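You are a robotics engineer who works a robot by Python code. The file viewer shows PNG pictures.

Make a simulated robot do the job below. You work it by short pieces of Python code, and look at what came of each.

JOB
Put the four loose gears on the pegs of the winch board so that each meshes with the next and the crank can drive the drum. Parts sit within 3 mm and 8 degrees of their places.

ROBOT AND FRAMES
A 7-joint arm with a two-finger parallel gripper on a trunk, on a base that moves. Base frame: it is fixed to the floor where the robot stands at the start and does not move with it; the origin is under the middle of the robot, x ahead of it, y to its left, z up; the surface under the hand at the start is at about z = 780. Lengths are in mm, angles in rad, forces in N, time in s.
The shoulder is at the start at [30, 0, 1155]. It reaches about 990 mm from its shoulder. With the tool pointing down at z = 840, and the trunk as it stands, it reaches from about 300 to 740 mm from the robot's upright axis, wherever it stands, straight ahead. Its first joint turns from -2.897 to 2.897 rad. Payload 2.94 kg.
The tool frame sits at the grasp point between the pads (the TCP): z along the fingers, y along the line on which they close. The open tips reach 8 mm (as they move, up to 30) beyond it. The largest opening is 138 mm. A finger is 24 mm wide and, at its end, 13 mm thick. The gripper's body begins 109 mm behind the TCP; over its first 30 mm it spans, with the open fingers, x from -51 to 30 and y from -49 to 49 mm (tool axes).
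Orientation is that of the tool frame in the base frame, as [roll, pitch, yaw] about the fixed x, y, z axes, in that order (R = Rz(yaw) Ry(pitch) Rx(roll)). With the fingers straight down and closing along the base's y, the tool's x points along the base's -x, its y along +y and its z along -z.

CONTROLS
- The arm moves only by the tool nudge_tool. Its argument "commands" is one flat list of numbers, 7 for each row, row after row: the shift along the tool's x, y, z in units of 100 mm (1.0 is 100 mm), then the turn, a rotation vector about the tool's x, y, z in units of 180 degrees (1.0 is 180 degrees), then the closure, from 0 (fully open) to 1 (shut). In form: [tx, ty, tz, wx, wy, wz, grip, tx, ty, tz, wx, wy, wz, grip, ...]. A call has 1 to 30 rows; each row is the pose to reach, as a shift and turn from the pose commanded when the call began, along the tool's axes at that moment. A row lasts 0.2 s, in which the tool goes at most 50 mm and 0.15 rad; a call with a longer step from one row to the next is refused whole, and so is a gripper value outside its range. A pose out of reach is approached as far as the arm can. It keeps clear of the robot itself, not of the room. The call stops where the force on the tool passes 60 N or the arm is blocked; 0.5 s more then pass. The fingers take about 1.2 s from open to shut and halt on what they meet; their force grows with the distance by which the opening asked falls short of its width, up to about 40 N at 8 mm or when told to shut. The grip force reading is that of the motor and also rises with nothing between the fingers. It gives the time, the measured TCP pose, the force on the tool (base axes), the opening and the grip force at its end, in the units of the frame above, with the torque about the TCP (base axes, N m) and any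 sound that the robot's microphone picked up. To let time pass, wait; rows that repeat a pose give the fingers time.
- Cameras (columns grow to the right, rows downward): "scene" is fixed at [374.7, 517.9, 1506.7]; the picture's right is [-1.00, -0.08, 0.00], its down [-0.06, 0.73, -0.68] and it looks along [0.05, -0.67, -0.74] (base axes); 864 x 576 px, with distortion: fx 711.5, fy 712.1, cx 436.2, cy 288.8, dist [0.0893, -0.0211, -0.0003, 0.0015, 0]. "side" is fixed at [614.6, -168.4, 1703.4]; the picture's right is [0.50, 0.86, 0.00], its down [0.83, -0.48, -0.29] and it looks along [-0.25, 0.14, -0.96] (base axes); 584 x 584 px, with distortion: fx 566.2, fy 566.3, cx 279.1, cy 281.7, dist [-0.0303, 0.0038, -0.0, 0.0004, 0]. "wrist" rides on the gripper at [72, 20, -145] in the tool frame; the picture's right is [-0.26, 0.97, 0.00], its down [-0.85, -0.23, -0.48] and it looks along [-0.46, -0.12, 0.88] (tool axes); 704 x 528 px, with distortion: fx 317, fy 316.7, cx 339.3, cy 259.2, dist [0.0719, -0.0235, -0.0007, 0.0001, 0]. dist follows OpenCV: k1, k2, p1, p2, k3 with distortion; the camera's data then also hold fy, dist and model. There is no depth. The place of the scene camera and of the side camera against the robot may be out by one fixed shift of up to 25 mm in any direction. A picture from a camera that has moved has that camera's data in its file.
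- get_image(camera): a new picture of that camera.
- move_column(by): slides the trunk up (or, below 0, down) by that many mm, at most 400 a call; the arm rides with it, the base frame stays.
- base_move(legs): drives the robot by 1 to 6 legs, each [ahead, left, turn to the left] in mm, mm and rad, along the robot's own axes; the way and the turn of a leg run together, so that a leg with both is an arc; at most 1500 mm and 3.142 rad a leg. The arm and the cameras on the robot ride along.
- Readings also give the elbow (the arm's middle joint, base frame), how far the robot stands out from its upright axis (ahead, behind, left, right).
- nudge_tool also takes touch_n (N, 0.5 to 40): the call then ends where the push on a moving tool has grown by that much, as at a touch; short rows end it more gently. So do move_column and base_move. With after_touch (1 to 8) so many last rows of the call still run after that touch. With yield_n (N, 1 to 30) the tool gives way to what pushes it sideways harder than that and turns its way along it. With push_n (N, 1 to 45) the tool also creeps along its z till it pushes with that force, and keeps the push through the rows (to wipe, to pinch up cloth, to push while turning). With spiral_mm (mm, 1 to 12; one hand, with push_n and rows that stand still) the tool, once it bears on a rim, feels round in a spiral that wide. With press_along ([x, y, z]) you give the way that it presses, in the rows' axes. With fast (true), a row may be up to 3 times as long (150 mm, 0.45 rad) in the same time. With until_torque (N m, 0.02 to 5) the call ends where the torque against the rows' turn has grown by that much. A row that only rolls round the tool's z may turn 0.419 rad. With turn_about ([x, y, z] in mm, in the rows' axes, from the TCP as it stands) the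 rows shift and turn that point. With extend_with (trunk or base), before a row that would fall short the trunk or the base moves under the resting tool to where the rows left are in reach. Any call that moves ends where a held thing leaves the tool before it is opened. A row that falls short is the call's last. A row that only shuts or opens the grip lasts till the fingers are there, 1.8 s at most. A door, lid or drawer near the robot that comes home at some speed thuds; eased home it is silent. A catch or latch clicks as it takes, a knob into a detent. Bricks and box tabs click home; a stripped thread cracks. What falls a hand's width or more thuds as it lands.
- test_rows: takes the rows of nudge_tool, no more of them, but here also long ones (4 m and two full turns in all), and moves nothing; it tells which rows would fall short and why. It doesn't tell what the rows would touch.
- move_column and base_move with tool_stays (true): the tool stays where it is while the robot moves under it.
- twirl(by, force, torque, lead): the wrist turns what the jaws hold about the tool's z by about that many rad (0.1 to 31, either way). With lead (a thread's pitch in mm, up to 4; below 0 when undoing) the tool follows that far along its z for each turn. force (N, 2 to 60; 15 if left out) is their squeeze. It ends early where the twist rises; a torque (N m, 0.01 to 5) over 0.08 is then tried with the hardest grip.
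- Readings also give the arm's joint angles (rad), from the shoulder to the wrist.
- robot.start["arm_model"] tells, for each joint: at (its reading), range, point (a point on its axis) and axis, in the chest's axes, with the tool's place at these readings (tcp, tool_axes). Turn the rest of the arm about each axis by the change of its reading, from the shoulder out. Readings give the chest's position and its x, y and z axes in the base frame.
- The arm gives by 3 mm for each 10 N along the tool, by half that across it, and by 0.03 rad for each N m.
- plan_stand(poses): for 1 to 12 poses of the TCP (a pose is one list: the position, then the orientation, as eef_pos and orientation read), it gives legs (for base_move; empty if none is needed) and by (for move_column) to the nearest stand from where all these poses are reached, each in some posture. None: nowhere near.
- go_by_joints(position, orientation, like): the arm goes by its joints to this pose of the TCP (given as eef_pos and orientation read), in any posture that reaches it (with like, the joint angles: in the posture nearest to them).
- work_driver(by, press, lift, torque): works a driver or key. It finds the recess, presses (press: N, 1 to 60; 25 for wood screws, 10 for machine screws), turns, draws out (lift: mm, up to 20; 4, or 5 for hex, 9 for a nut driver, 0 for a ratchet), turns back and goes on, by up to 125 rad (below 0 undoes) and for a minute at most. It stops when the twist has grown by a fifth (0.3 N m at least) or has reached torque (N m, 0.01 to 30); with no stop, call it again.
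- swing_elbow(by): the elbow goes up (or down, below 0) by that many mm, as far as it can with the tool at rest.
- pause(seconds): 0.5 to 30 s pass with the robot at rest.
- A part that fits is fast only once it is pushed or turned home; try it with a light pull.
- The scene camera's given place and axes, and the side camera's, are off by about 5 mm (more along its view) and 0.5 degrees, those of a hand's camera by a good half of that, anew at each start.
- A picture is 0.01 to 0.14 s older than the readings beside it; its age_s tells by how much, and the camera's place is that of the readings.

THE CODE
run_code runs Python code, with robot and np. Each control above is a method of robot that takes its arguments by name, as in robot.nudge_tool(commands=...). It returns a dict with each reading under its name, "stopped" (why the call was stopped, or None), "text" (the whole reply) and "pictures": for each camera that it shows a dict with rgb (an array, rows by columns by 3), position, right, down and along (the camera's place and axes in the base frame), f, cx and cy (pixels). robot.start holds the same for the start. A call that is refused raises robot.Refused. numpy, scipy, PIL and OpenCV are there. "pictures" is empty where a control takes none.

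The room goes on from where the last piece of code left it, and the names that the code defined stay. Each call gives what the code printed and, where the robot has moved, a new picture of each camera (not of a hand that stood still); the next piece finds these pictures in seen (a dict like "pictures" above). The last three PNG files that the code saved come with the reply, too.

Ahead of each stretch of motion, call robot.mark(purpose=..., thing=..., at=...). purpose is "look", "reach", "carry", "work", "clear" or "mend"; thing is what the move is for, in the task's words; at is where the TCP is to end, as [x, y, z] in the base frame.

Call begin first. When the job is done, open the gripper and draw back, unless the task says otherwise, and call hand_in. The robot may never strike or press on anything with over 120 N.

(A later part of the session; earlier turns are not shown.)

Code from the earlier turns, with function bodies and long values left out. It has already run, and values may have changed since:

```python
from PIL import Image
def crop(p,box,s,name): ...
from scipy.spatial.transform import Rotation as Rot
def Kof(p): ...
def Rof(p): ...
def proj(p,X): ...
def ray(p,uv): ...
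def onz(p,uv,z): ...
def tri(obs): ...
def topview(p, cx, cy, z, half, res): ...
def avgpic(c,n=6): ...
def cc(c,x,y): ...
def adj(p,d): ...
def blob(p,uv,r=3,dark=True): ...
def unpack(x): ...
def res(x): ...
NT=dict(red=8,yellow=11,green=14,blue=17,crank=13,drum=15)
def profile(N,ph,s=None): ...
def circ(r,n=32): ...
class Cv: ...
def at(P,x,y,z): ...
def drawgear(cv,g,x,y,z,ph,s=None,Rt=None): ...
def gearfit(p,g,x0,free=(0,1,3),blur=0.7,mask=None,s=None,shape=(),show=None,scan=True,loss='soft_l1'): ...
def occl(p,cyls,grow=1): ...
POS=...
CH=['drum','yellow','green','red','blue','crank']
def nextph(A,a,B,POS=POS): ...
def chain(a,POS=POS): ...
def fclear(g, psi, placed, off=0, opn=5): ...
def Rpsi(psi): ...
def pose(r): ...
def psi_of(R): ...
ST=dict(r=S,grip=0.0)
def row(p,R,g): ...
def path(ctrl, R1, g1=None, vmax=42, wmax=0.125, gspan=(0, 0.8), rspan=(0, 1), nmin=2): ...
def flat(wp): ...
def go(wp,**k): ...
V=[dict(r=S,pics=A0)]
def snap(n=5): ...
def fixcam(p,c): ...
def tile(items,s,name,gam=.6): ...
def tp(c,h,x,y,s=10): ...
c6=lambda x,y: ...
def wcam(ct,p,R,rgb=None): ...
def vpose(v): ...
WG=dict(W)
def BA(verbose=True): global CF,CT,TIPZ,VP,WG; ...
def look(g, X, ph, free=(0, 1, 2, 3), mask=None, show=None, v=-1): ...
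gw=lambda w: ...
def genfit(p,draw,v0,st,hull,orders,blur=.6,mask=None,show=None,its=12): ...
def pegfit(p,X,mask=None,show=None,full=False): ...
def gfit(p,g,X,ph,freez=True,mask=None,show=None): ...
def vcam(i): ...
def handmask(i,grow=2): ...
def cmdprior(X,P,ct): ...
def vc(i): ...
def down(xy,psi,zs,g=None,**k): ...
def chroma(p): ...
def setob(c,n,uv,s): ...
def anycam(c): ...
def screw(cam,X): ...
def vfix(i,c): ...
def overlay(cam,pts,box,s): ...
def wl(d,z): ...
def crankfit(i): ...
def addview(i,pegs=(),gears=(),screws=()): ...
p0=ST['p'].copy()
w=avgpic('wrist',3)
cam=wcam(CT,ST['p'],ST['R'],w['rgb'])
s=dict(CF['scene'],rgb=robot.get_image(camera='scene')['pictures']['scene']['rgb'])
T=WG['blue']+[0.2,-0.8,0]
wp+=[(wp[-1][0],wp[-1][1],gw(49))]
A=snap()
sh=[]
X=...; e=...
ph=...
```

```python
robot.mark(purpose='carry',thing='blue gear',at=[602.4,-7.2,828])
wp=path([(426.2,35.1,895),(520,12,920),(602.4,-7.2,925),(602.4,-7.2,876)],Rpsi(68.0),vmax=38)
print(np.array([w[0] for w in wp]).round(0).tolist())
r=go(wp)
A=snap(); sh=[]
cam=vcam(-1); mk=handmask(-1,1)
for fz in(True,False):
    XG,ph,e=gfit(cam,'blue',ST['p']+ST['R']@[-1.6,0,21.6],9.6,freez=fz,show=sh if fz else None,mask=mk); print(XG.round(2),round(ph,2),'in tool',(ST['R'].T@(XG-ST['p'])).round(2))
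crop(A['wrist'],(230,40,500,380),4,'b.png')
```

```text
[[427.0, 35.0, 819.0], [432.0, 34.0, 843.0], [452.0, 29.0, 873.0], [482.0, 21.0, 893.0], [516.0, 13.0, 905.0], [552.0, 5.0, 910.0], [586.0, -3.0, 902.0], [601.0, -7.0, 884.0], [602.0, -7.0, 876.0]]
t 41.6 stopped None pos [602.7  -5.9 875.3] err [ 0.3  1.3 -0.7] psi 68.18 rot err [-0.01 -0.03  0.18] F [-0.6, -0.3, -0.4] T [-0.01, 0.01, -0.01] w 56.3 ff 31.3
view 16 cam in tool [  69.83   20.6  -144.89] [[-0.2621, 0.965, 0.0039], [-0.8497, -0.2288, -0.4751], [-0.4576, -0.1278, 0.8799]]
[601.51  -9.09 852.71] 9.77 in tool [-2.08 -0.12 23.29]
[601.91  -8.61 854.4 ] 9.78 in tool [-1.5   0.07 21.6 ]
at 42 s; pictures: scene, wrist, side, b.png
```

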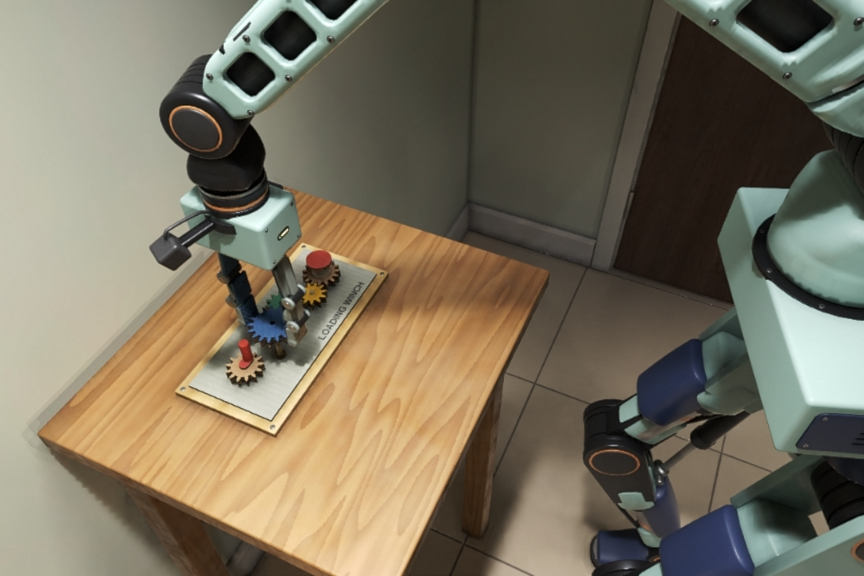

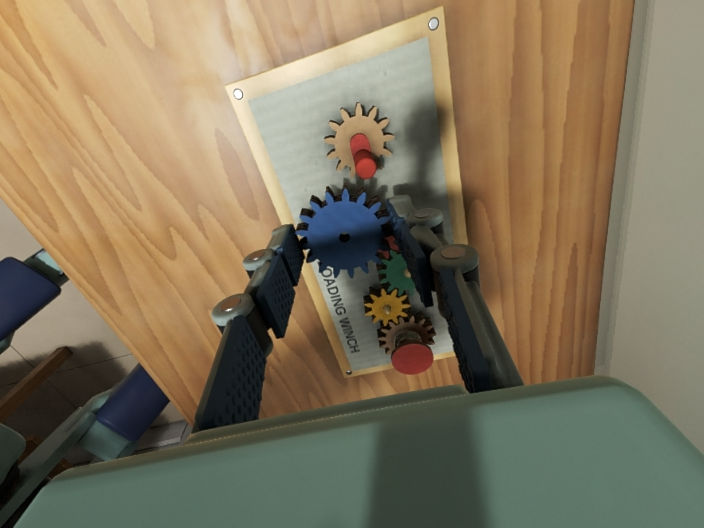

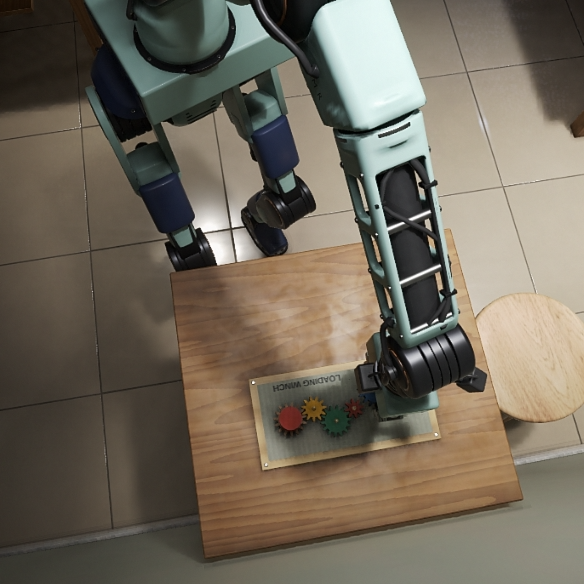

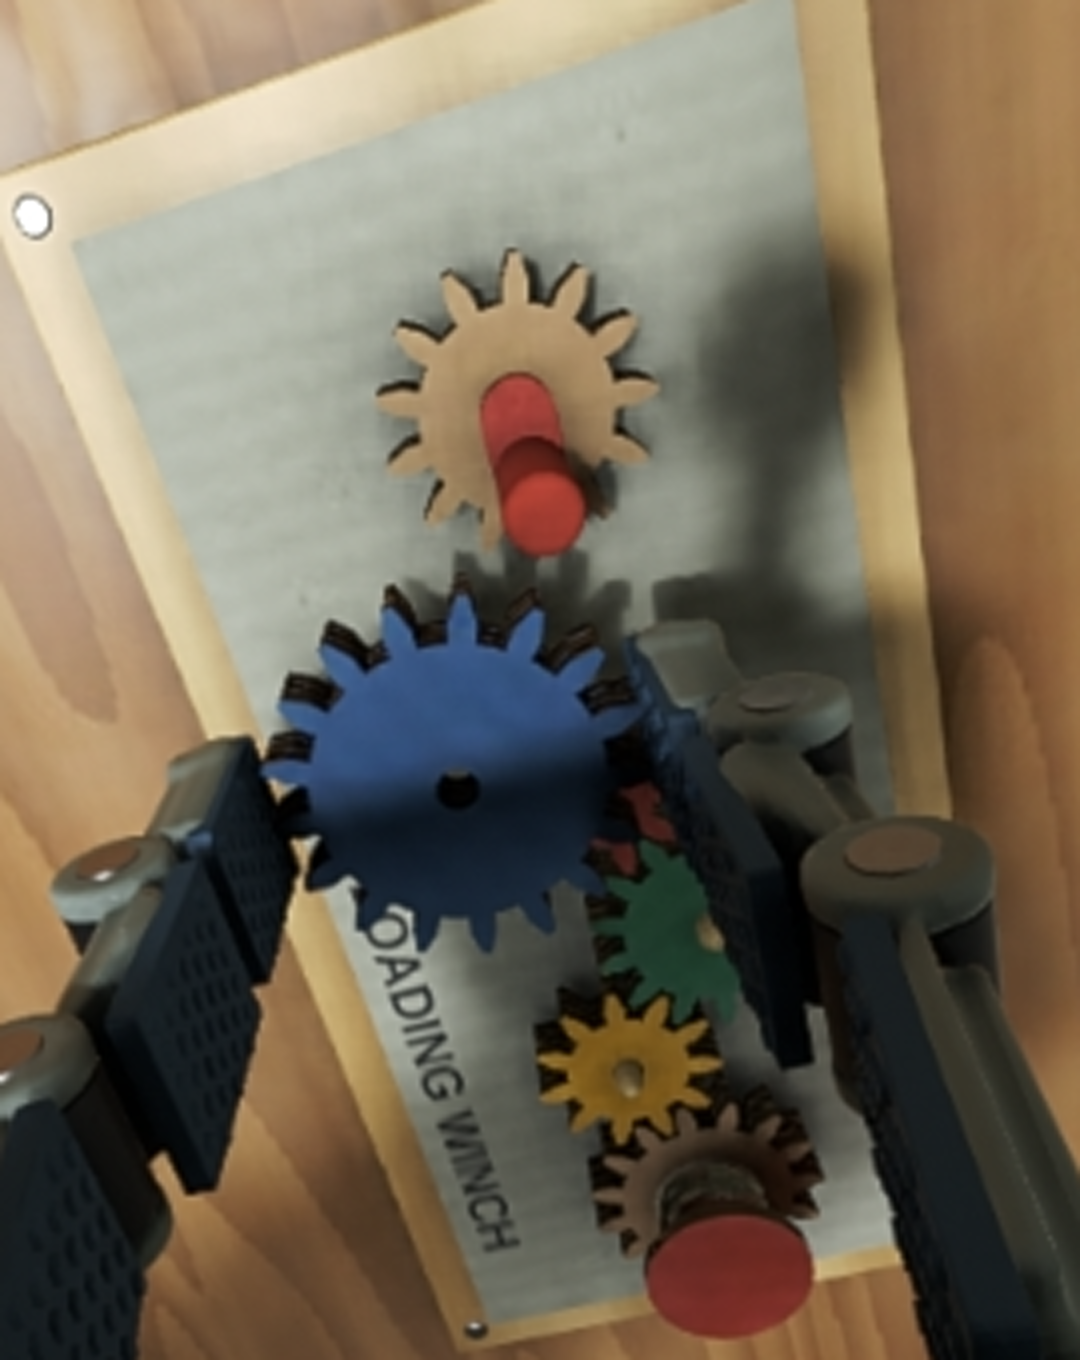

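```python
for i in(13,16): crankfit(i)
addview(13,['p4'],[],['screw_crank_far'])
addview(14,[],[('blue',16.5)],['screw_drum_near'])
addview(16,[],[],['screw_crank_far','screw_crank_near'])
BA(False)
for n in('p4','crank','blue'): print(n,WG[n].round(2))
for i in range(12,len(V)): print(i,(VP[i][0]-V[i]['cmd'][0]).round(2),np.degrees(Rot.from_matrix(VP[i][1]@V[i]['cmd'][1].T).as_rotvec()).round(2))
zt=VP[15][0][2]-WG['blue'][2]; print('gear top below tcp',zt)
X,ph,e=gfit(vc(16),'blue',VP[16][0]+VP[16][1]@[-1.5,0,zt],9.7,freez=False,mask=handmask(16,1)); print(X.round(2),ph,'to peg',(WG['p4']-X).round(2))
```

```text
13 crank [636.45  21.69 807.54] 0.25 10.7
16 crank [636.51  21.28 807.54] 0.24 12.3
13 p4 [0.5  0.01 0.  ]
13 screw_crank_far [-0.31 -0.78  0.  ] 2.64
14 blue [2.09 0.06 0.  ] 16.42
14 screw_drum_near [2.56 1.88 0.  ] 5.33
16 screw_crank_far [ 0.74 -1.17  0.  ] 2.65
16 screw_crank_near [ 0.59 -0.82  0.  ] 2.72
p4 [602.17  -7.74 795.5 ]
crank [636.21  22.21 807.56]
blue [425.15  35.79 790.23]
12 [-0.59  1.11 -0.17] [-0.07  0.2  -0.32]
13 [-0.43  0.5   1.51] [ 0.01 -0.23 -0.01]
14 [-1.84  0.33  0.34] [-0.23  0.12 -0.04]
15 [-0.05  1.06  0.07] [-0.17  0.09  0.14]
16 [-0.23  0.8  -0.29] [0.04 0.02 0.11]
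gear top below tcp 20.341348104751205
[602.01  -7.43 855.37] 9.961665951835464 to peg [  0.16  -0.3  -59.87]
at 42 s; pictures: none, as the robot has not moved
```

```python
r=down((602.5,-7.3),67.7,[871,866,861,856,852,848,844,840,836,833,830.5,828.5,827.0],touch_n=8)
A=snap(); V[-1]['contact']=True
crop(A['wrist'],(250,110,470,350),4.5,'a.png'); crop(A['scene'],(215,290,325,400),8,'b.png')
```

```text
t 44.5 stopped None pos [603.1  -7.1 826.8] err [ 0.6  0.2 -0.2] psi 67.67 rot err [ 0.03  0.08 -0.03] F [-1.8, -0.1, 6.3] T [-0.02, 0.1, 0.0] w 56.3 ff 30.6
view 17 cam in tool [  71.67   18.97 -147.93] [[-0.2627, 0.9649, -0.0012], [-0.849, -0.2317, -0.475], [-0.4586, -0.1238, 0.88]]
at 45 s; pictures: scene, wrist, side, a.png, b.png
```

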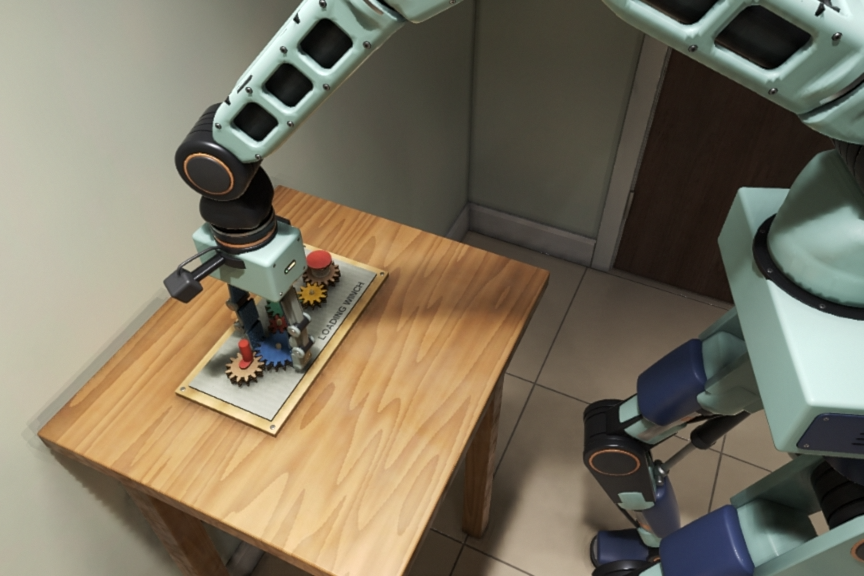

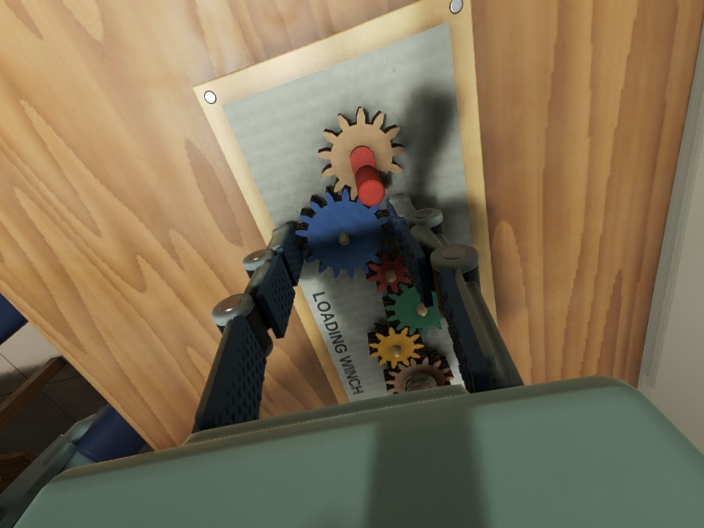

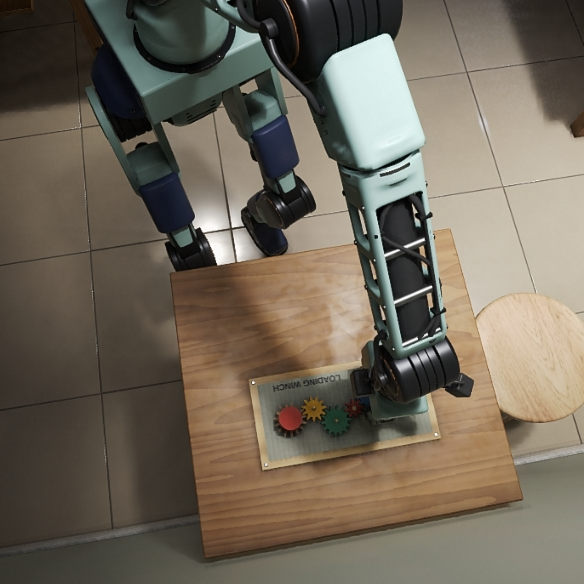

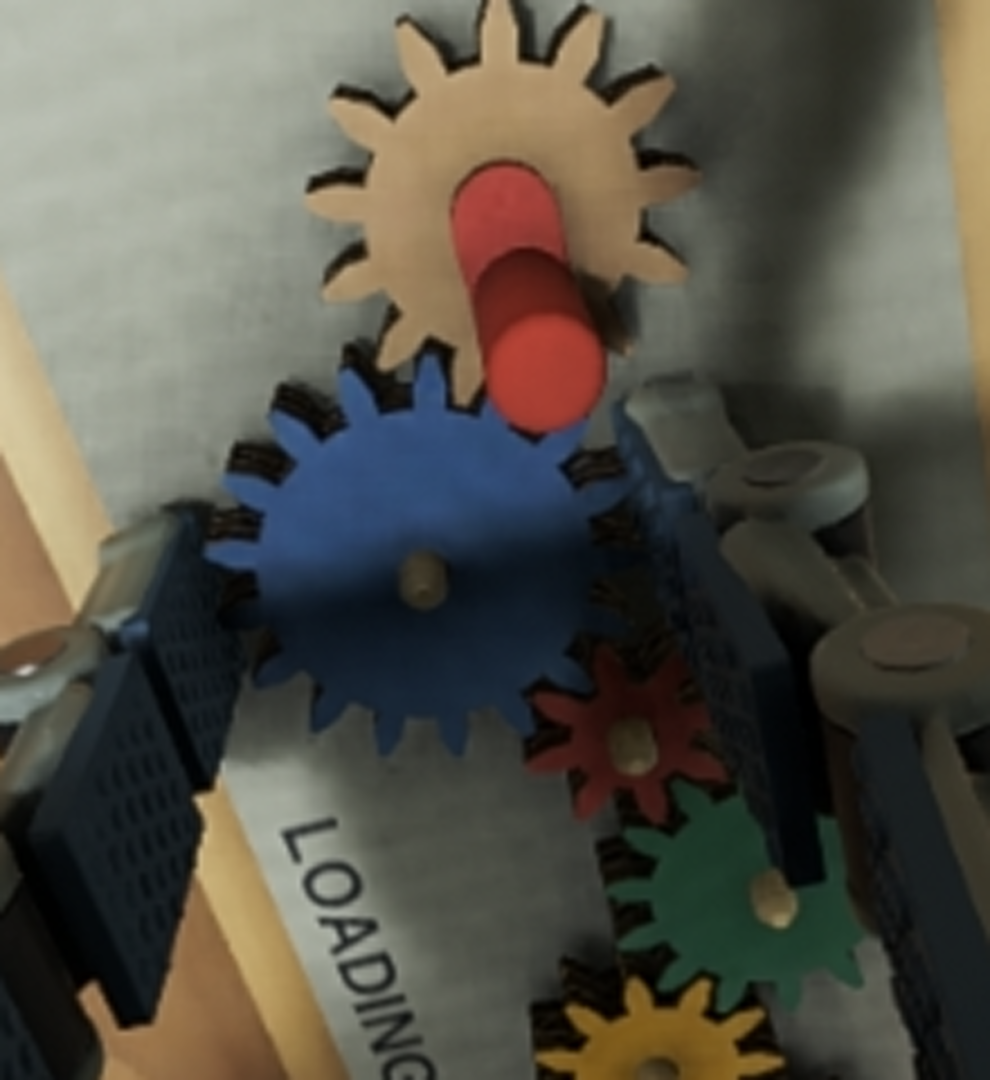

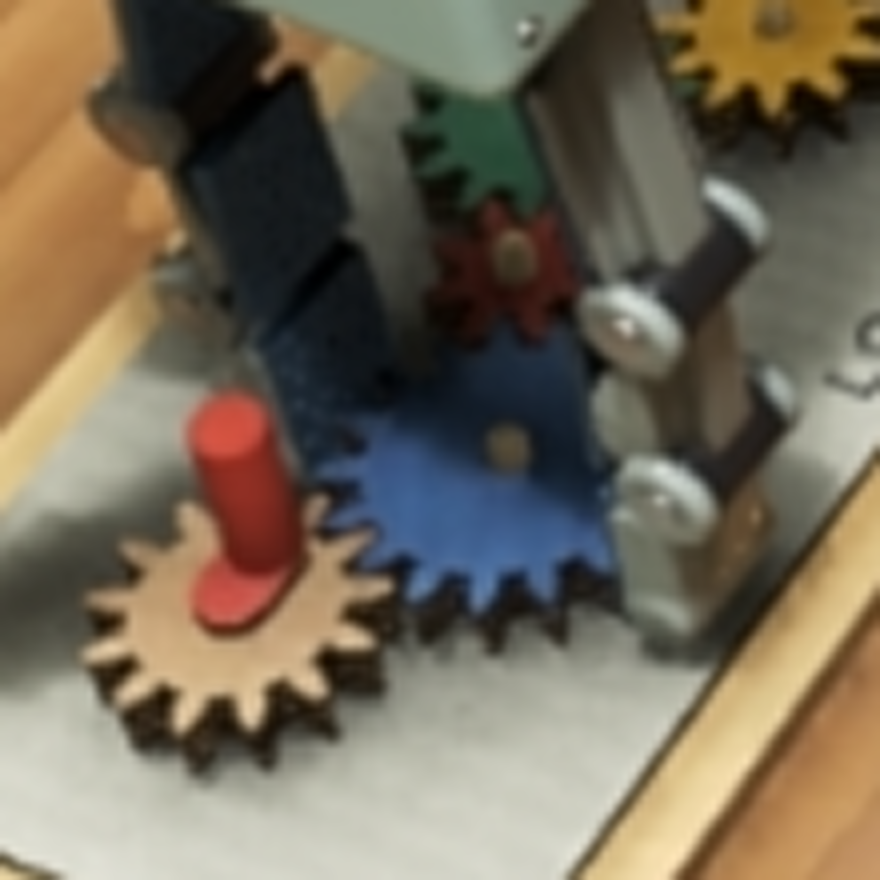

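```python
robot.mark(purpose='clear',thing='blue gear',at=[500,0,970])
p0=ST['p'].copy()
wp=[(p0,ST['R'],gw(65))]; ST['grip']=gw(65)
wp+=path([(602.2,-7.3,900),(602,-7.3,960),(500,0,970)],ST['R'],0.0,vmax=34,gspan=(.35,1))
print(np.array([np.r_[w[0],w[2]*100] for w in wp]).round(0).tolist())
r=go(wp)
A=snap(6)
sc,sd=vfix(-1,'scene'),vfix(-1,'side')
FIN={}
for g,X0_,ph in(('yellow',WG['p1']+[0,0,12],2.5),('green',WG['p2']+[0,0,12],15.7),('red',WG['p3']+[0,0,12],27),('blue',WG['p4']+[0,0,12],9.6),('crank',WG['crank'],.3),('drum',np.r_[WG['drumtop'][:2],807.5],23)):
    o=[];phs=[]
    for c in(sc,sd):
        mk=occl(c,[(*WG['drumtop'][:2],807,828,14),(*WG['drumtop'][:2],828,830.4,17.5),(*WG['cranktop'][:2],807,839.4,6.5),(636.2,22.2,807,811,7)])
        X,p_,e=gfit(c,g,X0_,ph,freez=False,mask=mk); o.append((c,proj(c,X))); phs.append(round(p_,1))
    X,e=tri(o); FIN[g]=(X,phs[0]); print(g,X.round(1),'off its place',(X-X0_).round(1),'phase',phs)
for A_,B_ in zip(CH,CH[1:]): print(A_,B_,'gap',np.linalg.norm((FIN[A_][0]-FIN[B_][0])[:2]).round(1),'pitch sum',1.5*(NT[A_]+NT[B_]),'phase wanted',round(nextph(A_,FIN[A_][1],B_,POS),1),'has',FIN[B_][1])
crop(A['scene'],(210,235,360,400),6,'a.png'); crop(A['side'],(260,365,430,455),7,'b.png')
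```

```text
[[602.0, -7.0, 827.0, 53.0], [602.0, -7.0, 835.0, 53.0], [602.0, -7.0, 861.0, 53.0], [598.0, -7.0, 895.0, 53.0], [587.0, -6.0, 926.0, 41.0], [564.0, -5.0, 951.0, 27.0], [533.0, -2.0, 964.0, 14.0], [508.0, -1.0, 969.0, 3.0], [500.0, 0.0, 970.0, 0.0]]
t 47.4 stopped None pos [498.9   2.1 969.3] err [-1.1  2.1 -0.7] psi 67.61 rot err [-0.01 -0.03 -0.09] F [0.2, 0.1, 0.2] T [-0.02, -0.01, 0.02] w 137.8 ff 0.0
view 18 cam in tool [  71.54   20.69 -146.49] [[-0.2609, 0.9654, 0.0], [-0.8499, -0.2297, -0.4742], [-0.4578, -0.1238, 0.8804]]
yellow [579.6 -98.5 806.9] off its place [ 0.2 -0.5 -0.6] phase [np.float64(2.3), np.float64(2.4)]
green [612.  -78.3 807.2] off its place [ 0.3 -0.2 -0.3] phase [np.float64(15.7), np.float64(15.5)]
red [610.  -44.8 806.9] off its place [ 0.3 -0.  -0.6] phase [np.float64(26.5), np.float64(27.2)]
blue [602.6  -7.7 807. ] off its place [ 0.4  0.1 -0.5] phase [np.float64(9.4), np.float64(9.2)]
crank [636.2  22.5 807.1] off its place [-0.   0.2 -0.4] phase [np.float64(0.0), np.float64(0.1)]
drum [ 575.2 -137.5  807.2] off its place [ 0.5 -0.2 -0.3] phase [np.float64(23.2), np.float64(23.2)]
drum yellow gap 39.3 pitch sum 39.0 phase wanted 1.1 has 2.3
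yellow green gap 38.2 pitch sum 37.5 phase wanted 16.4 has 15.7
green red gap 33.6 pitch sum 33.0 phase wanted 27.0 has 26.5
red blue gap 37.8 pitch sum 37.5 phase wanted 9.9 has 9.4
blue crank gap 45.1 pitch sum 45.0 phase wanted 0.6 has 0.0
at 47 s; pictures: scene, wrist, side, a.png, b.png
```

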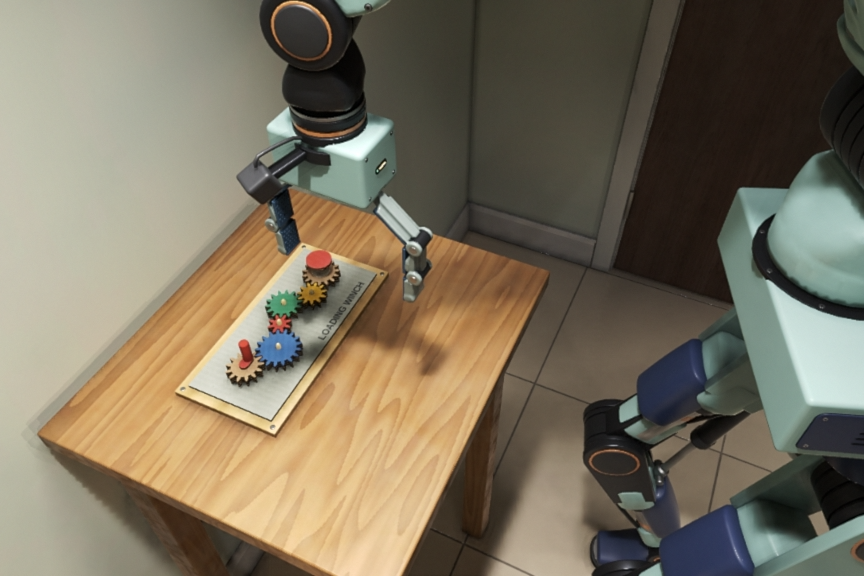

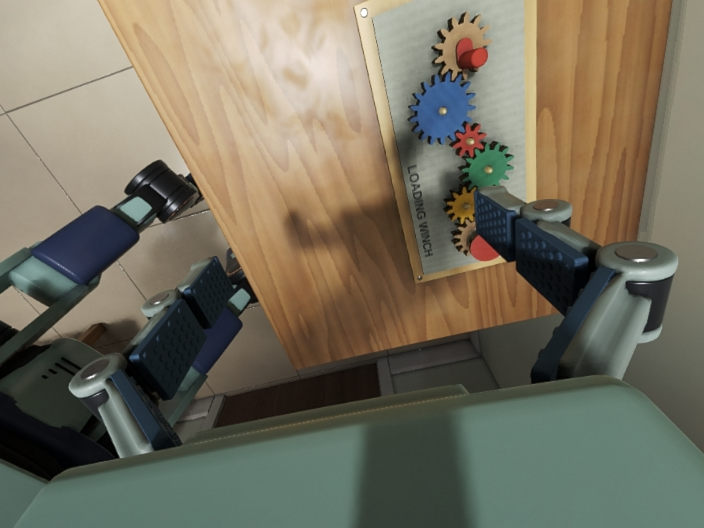

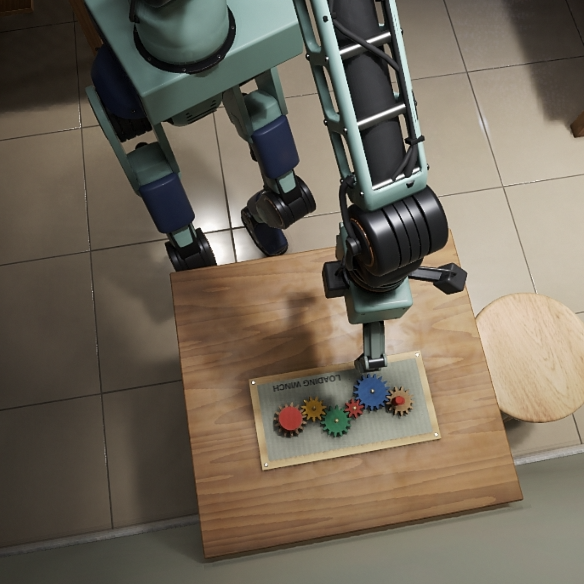

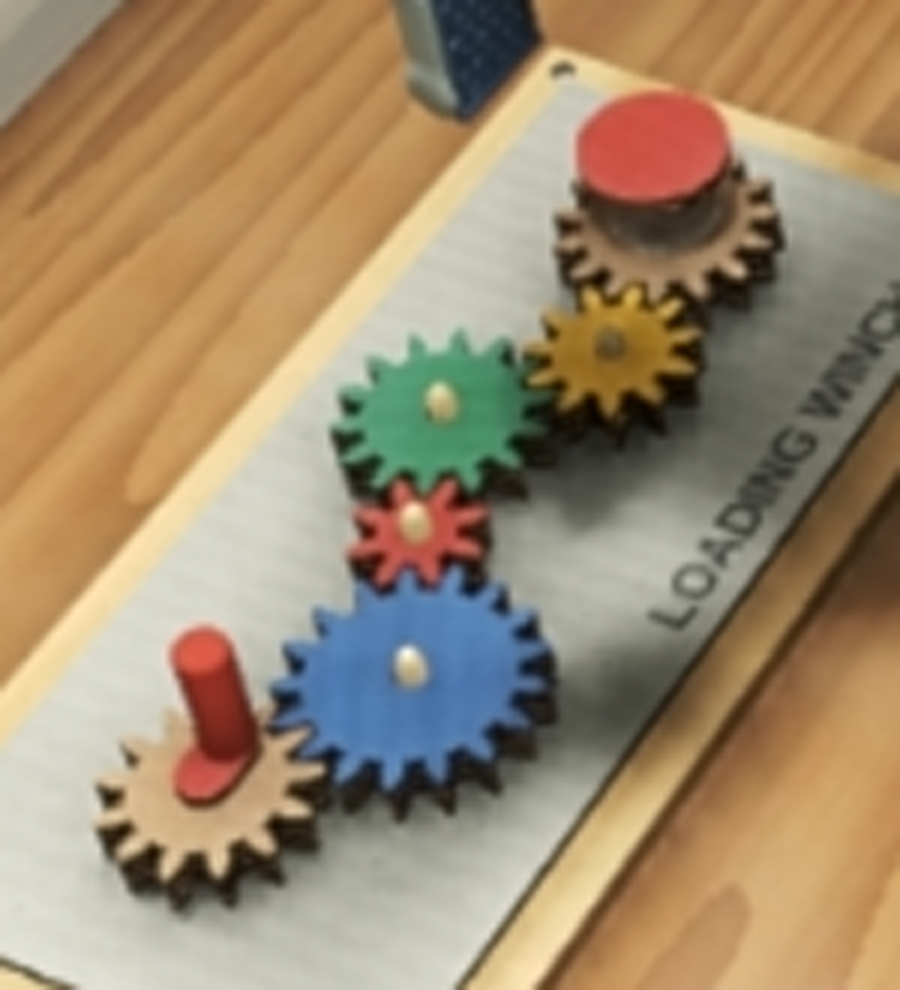

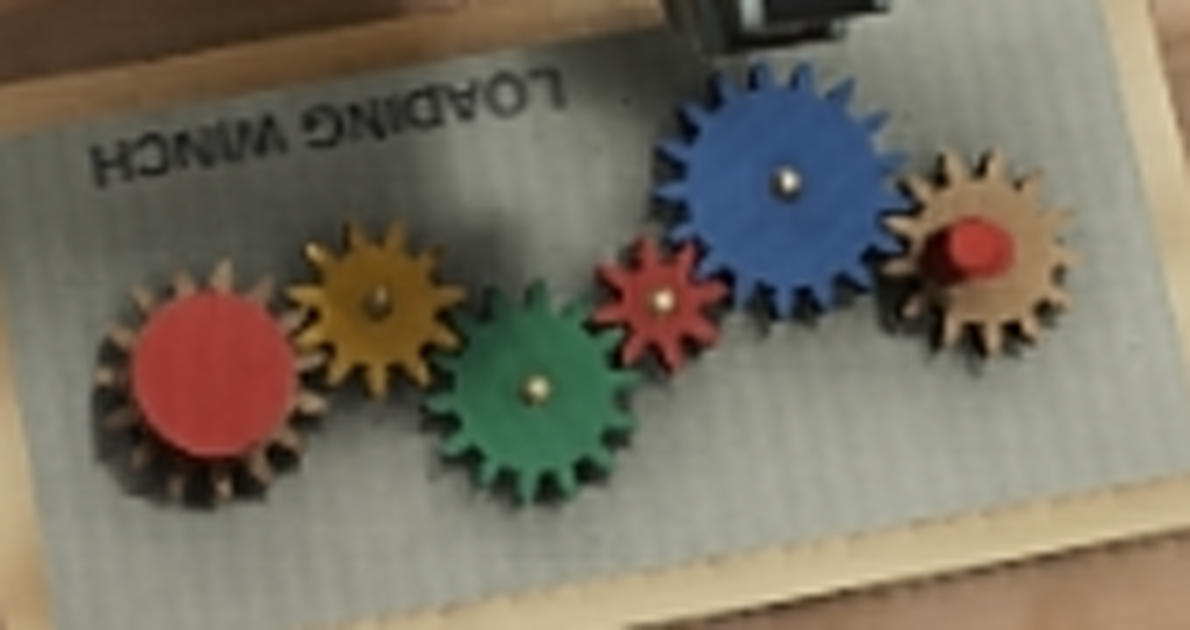

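Request:
hand_in()

```text
Handed in.
```

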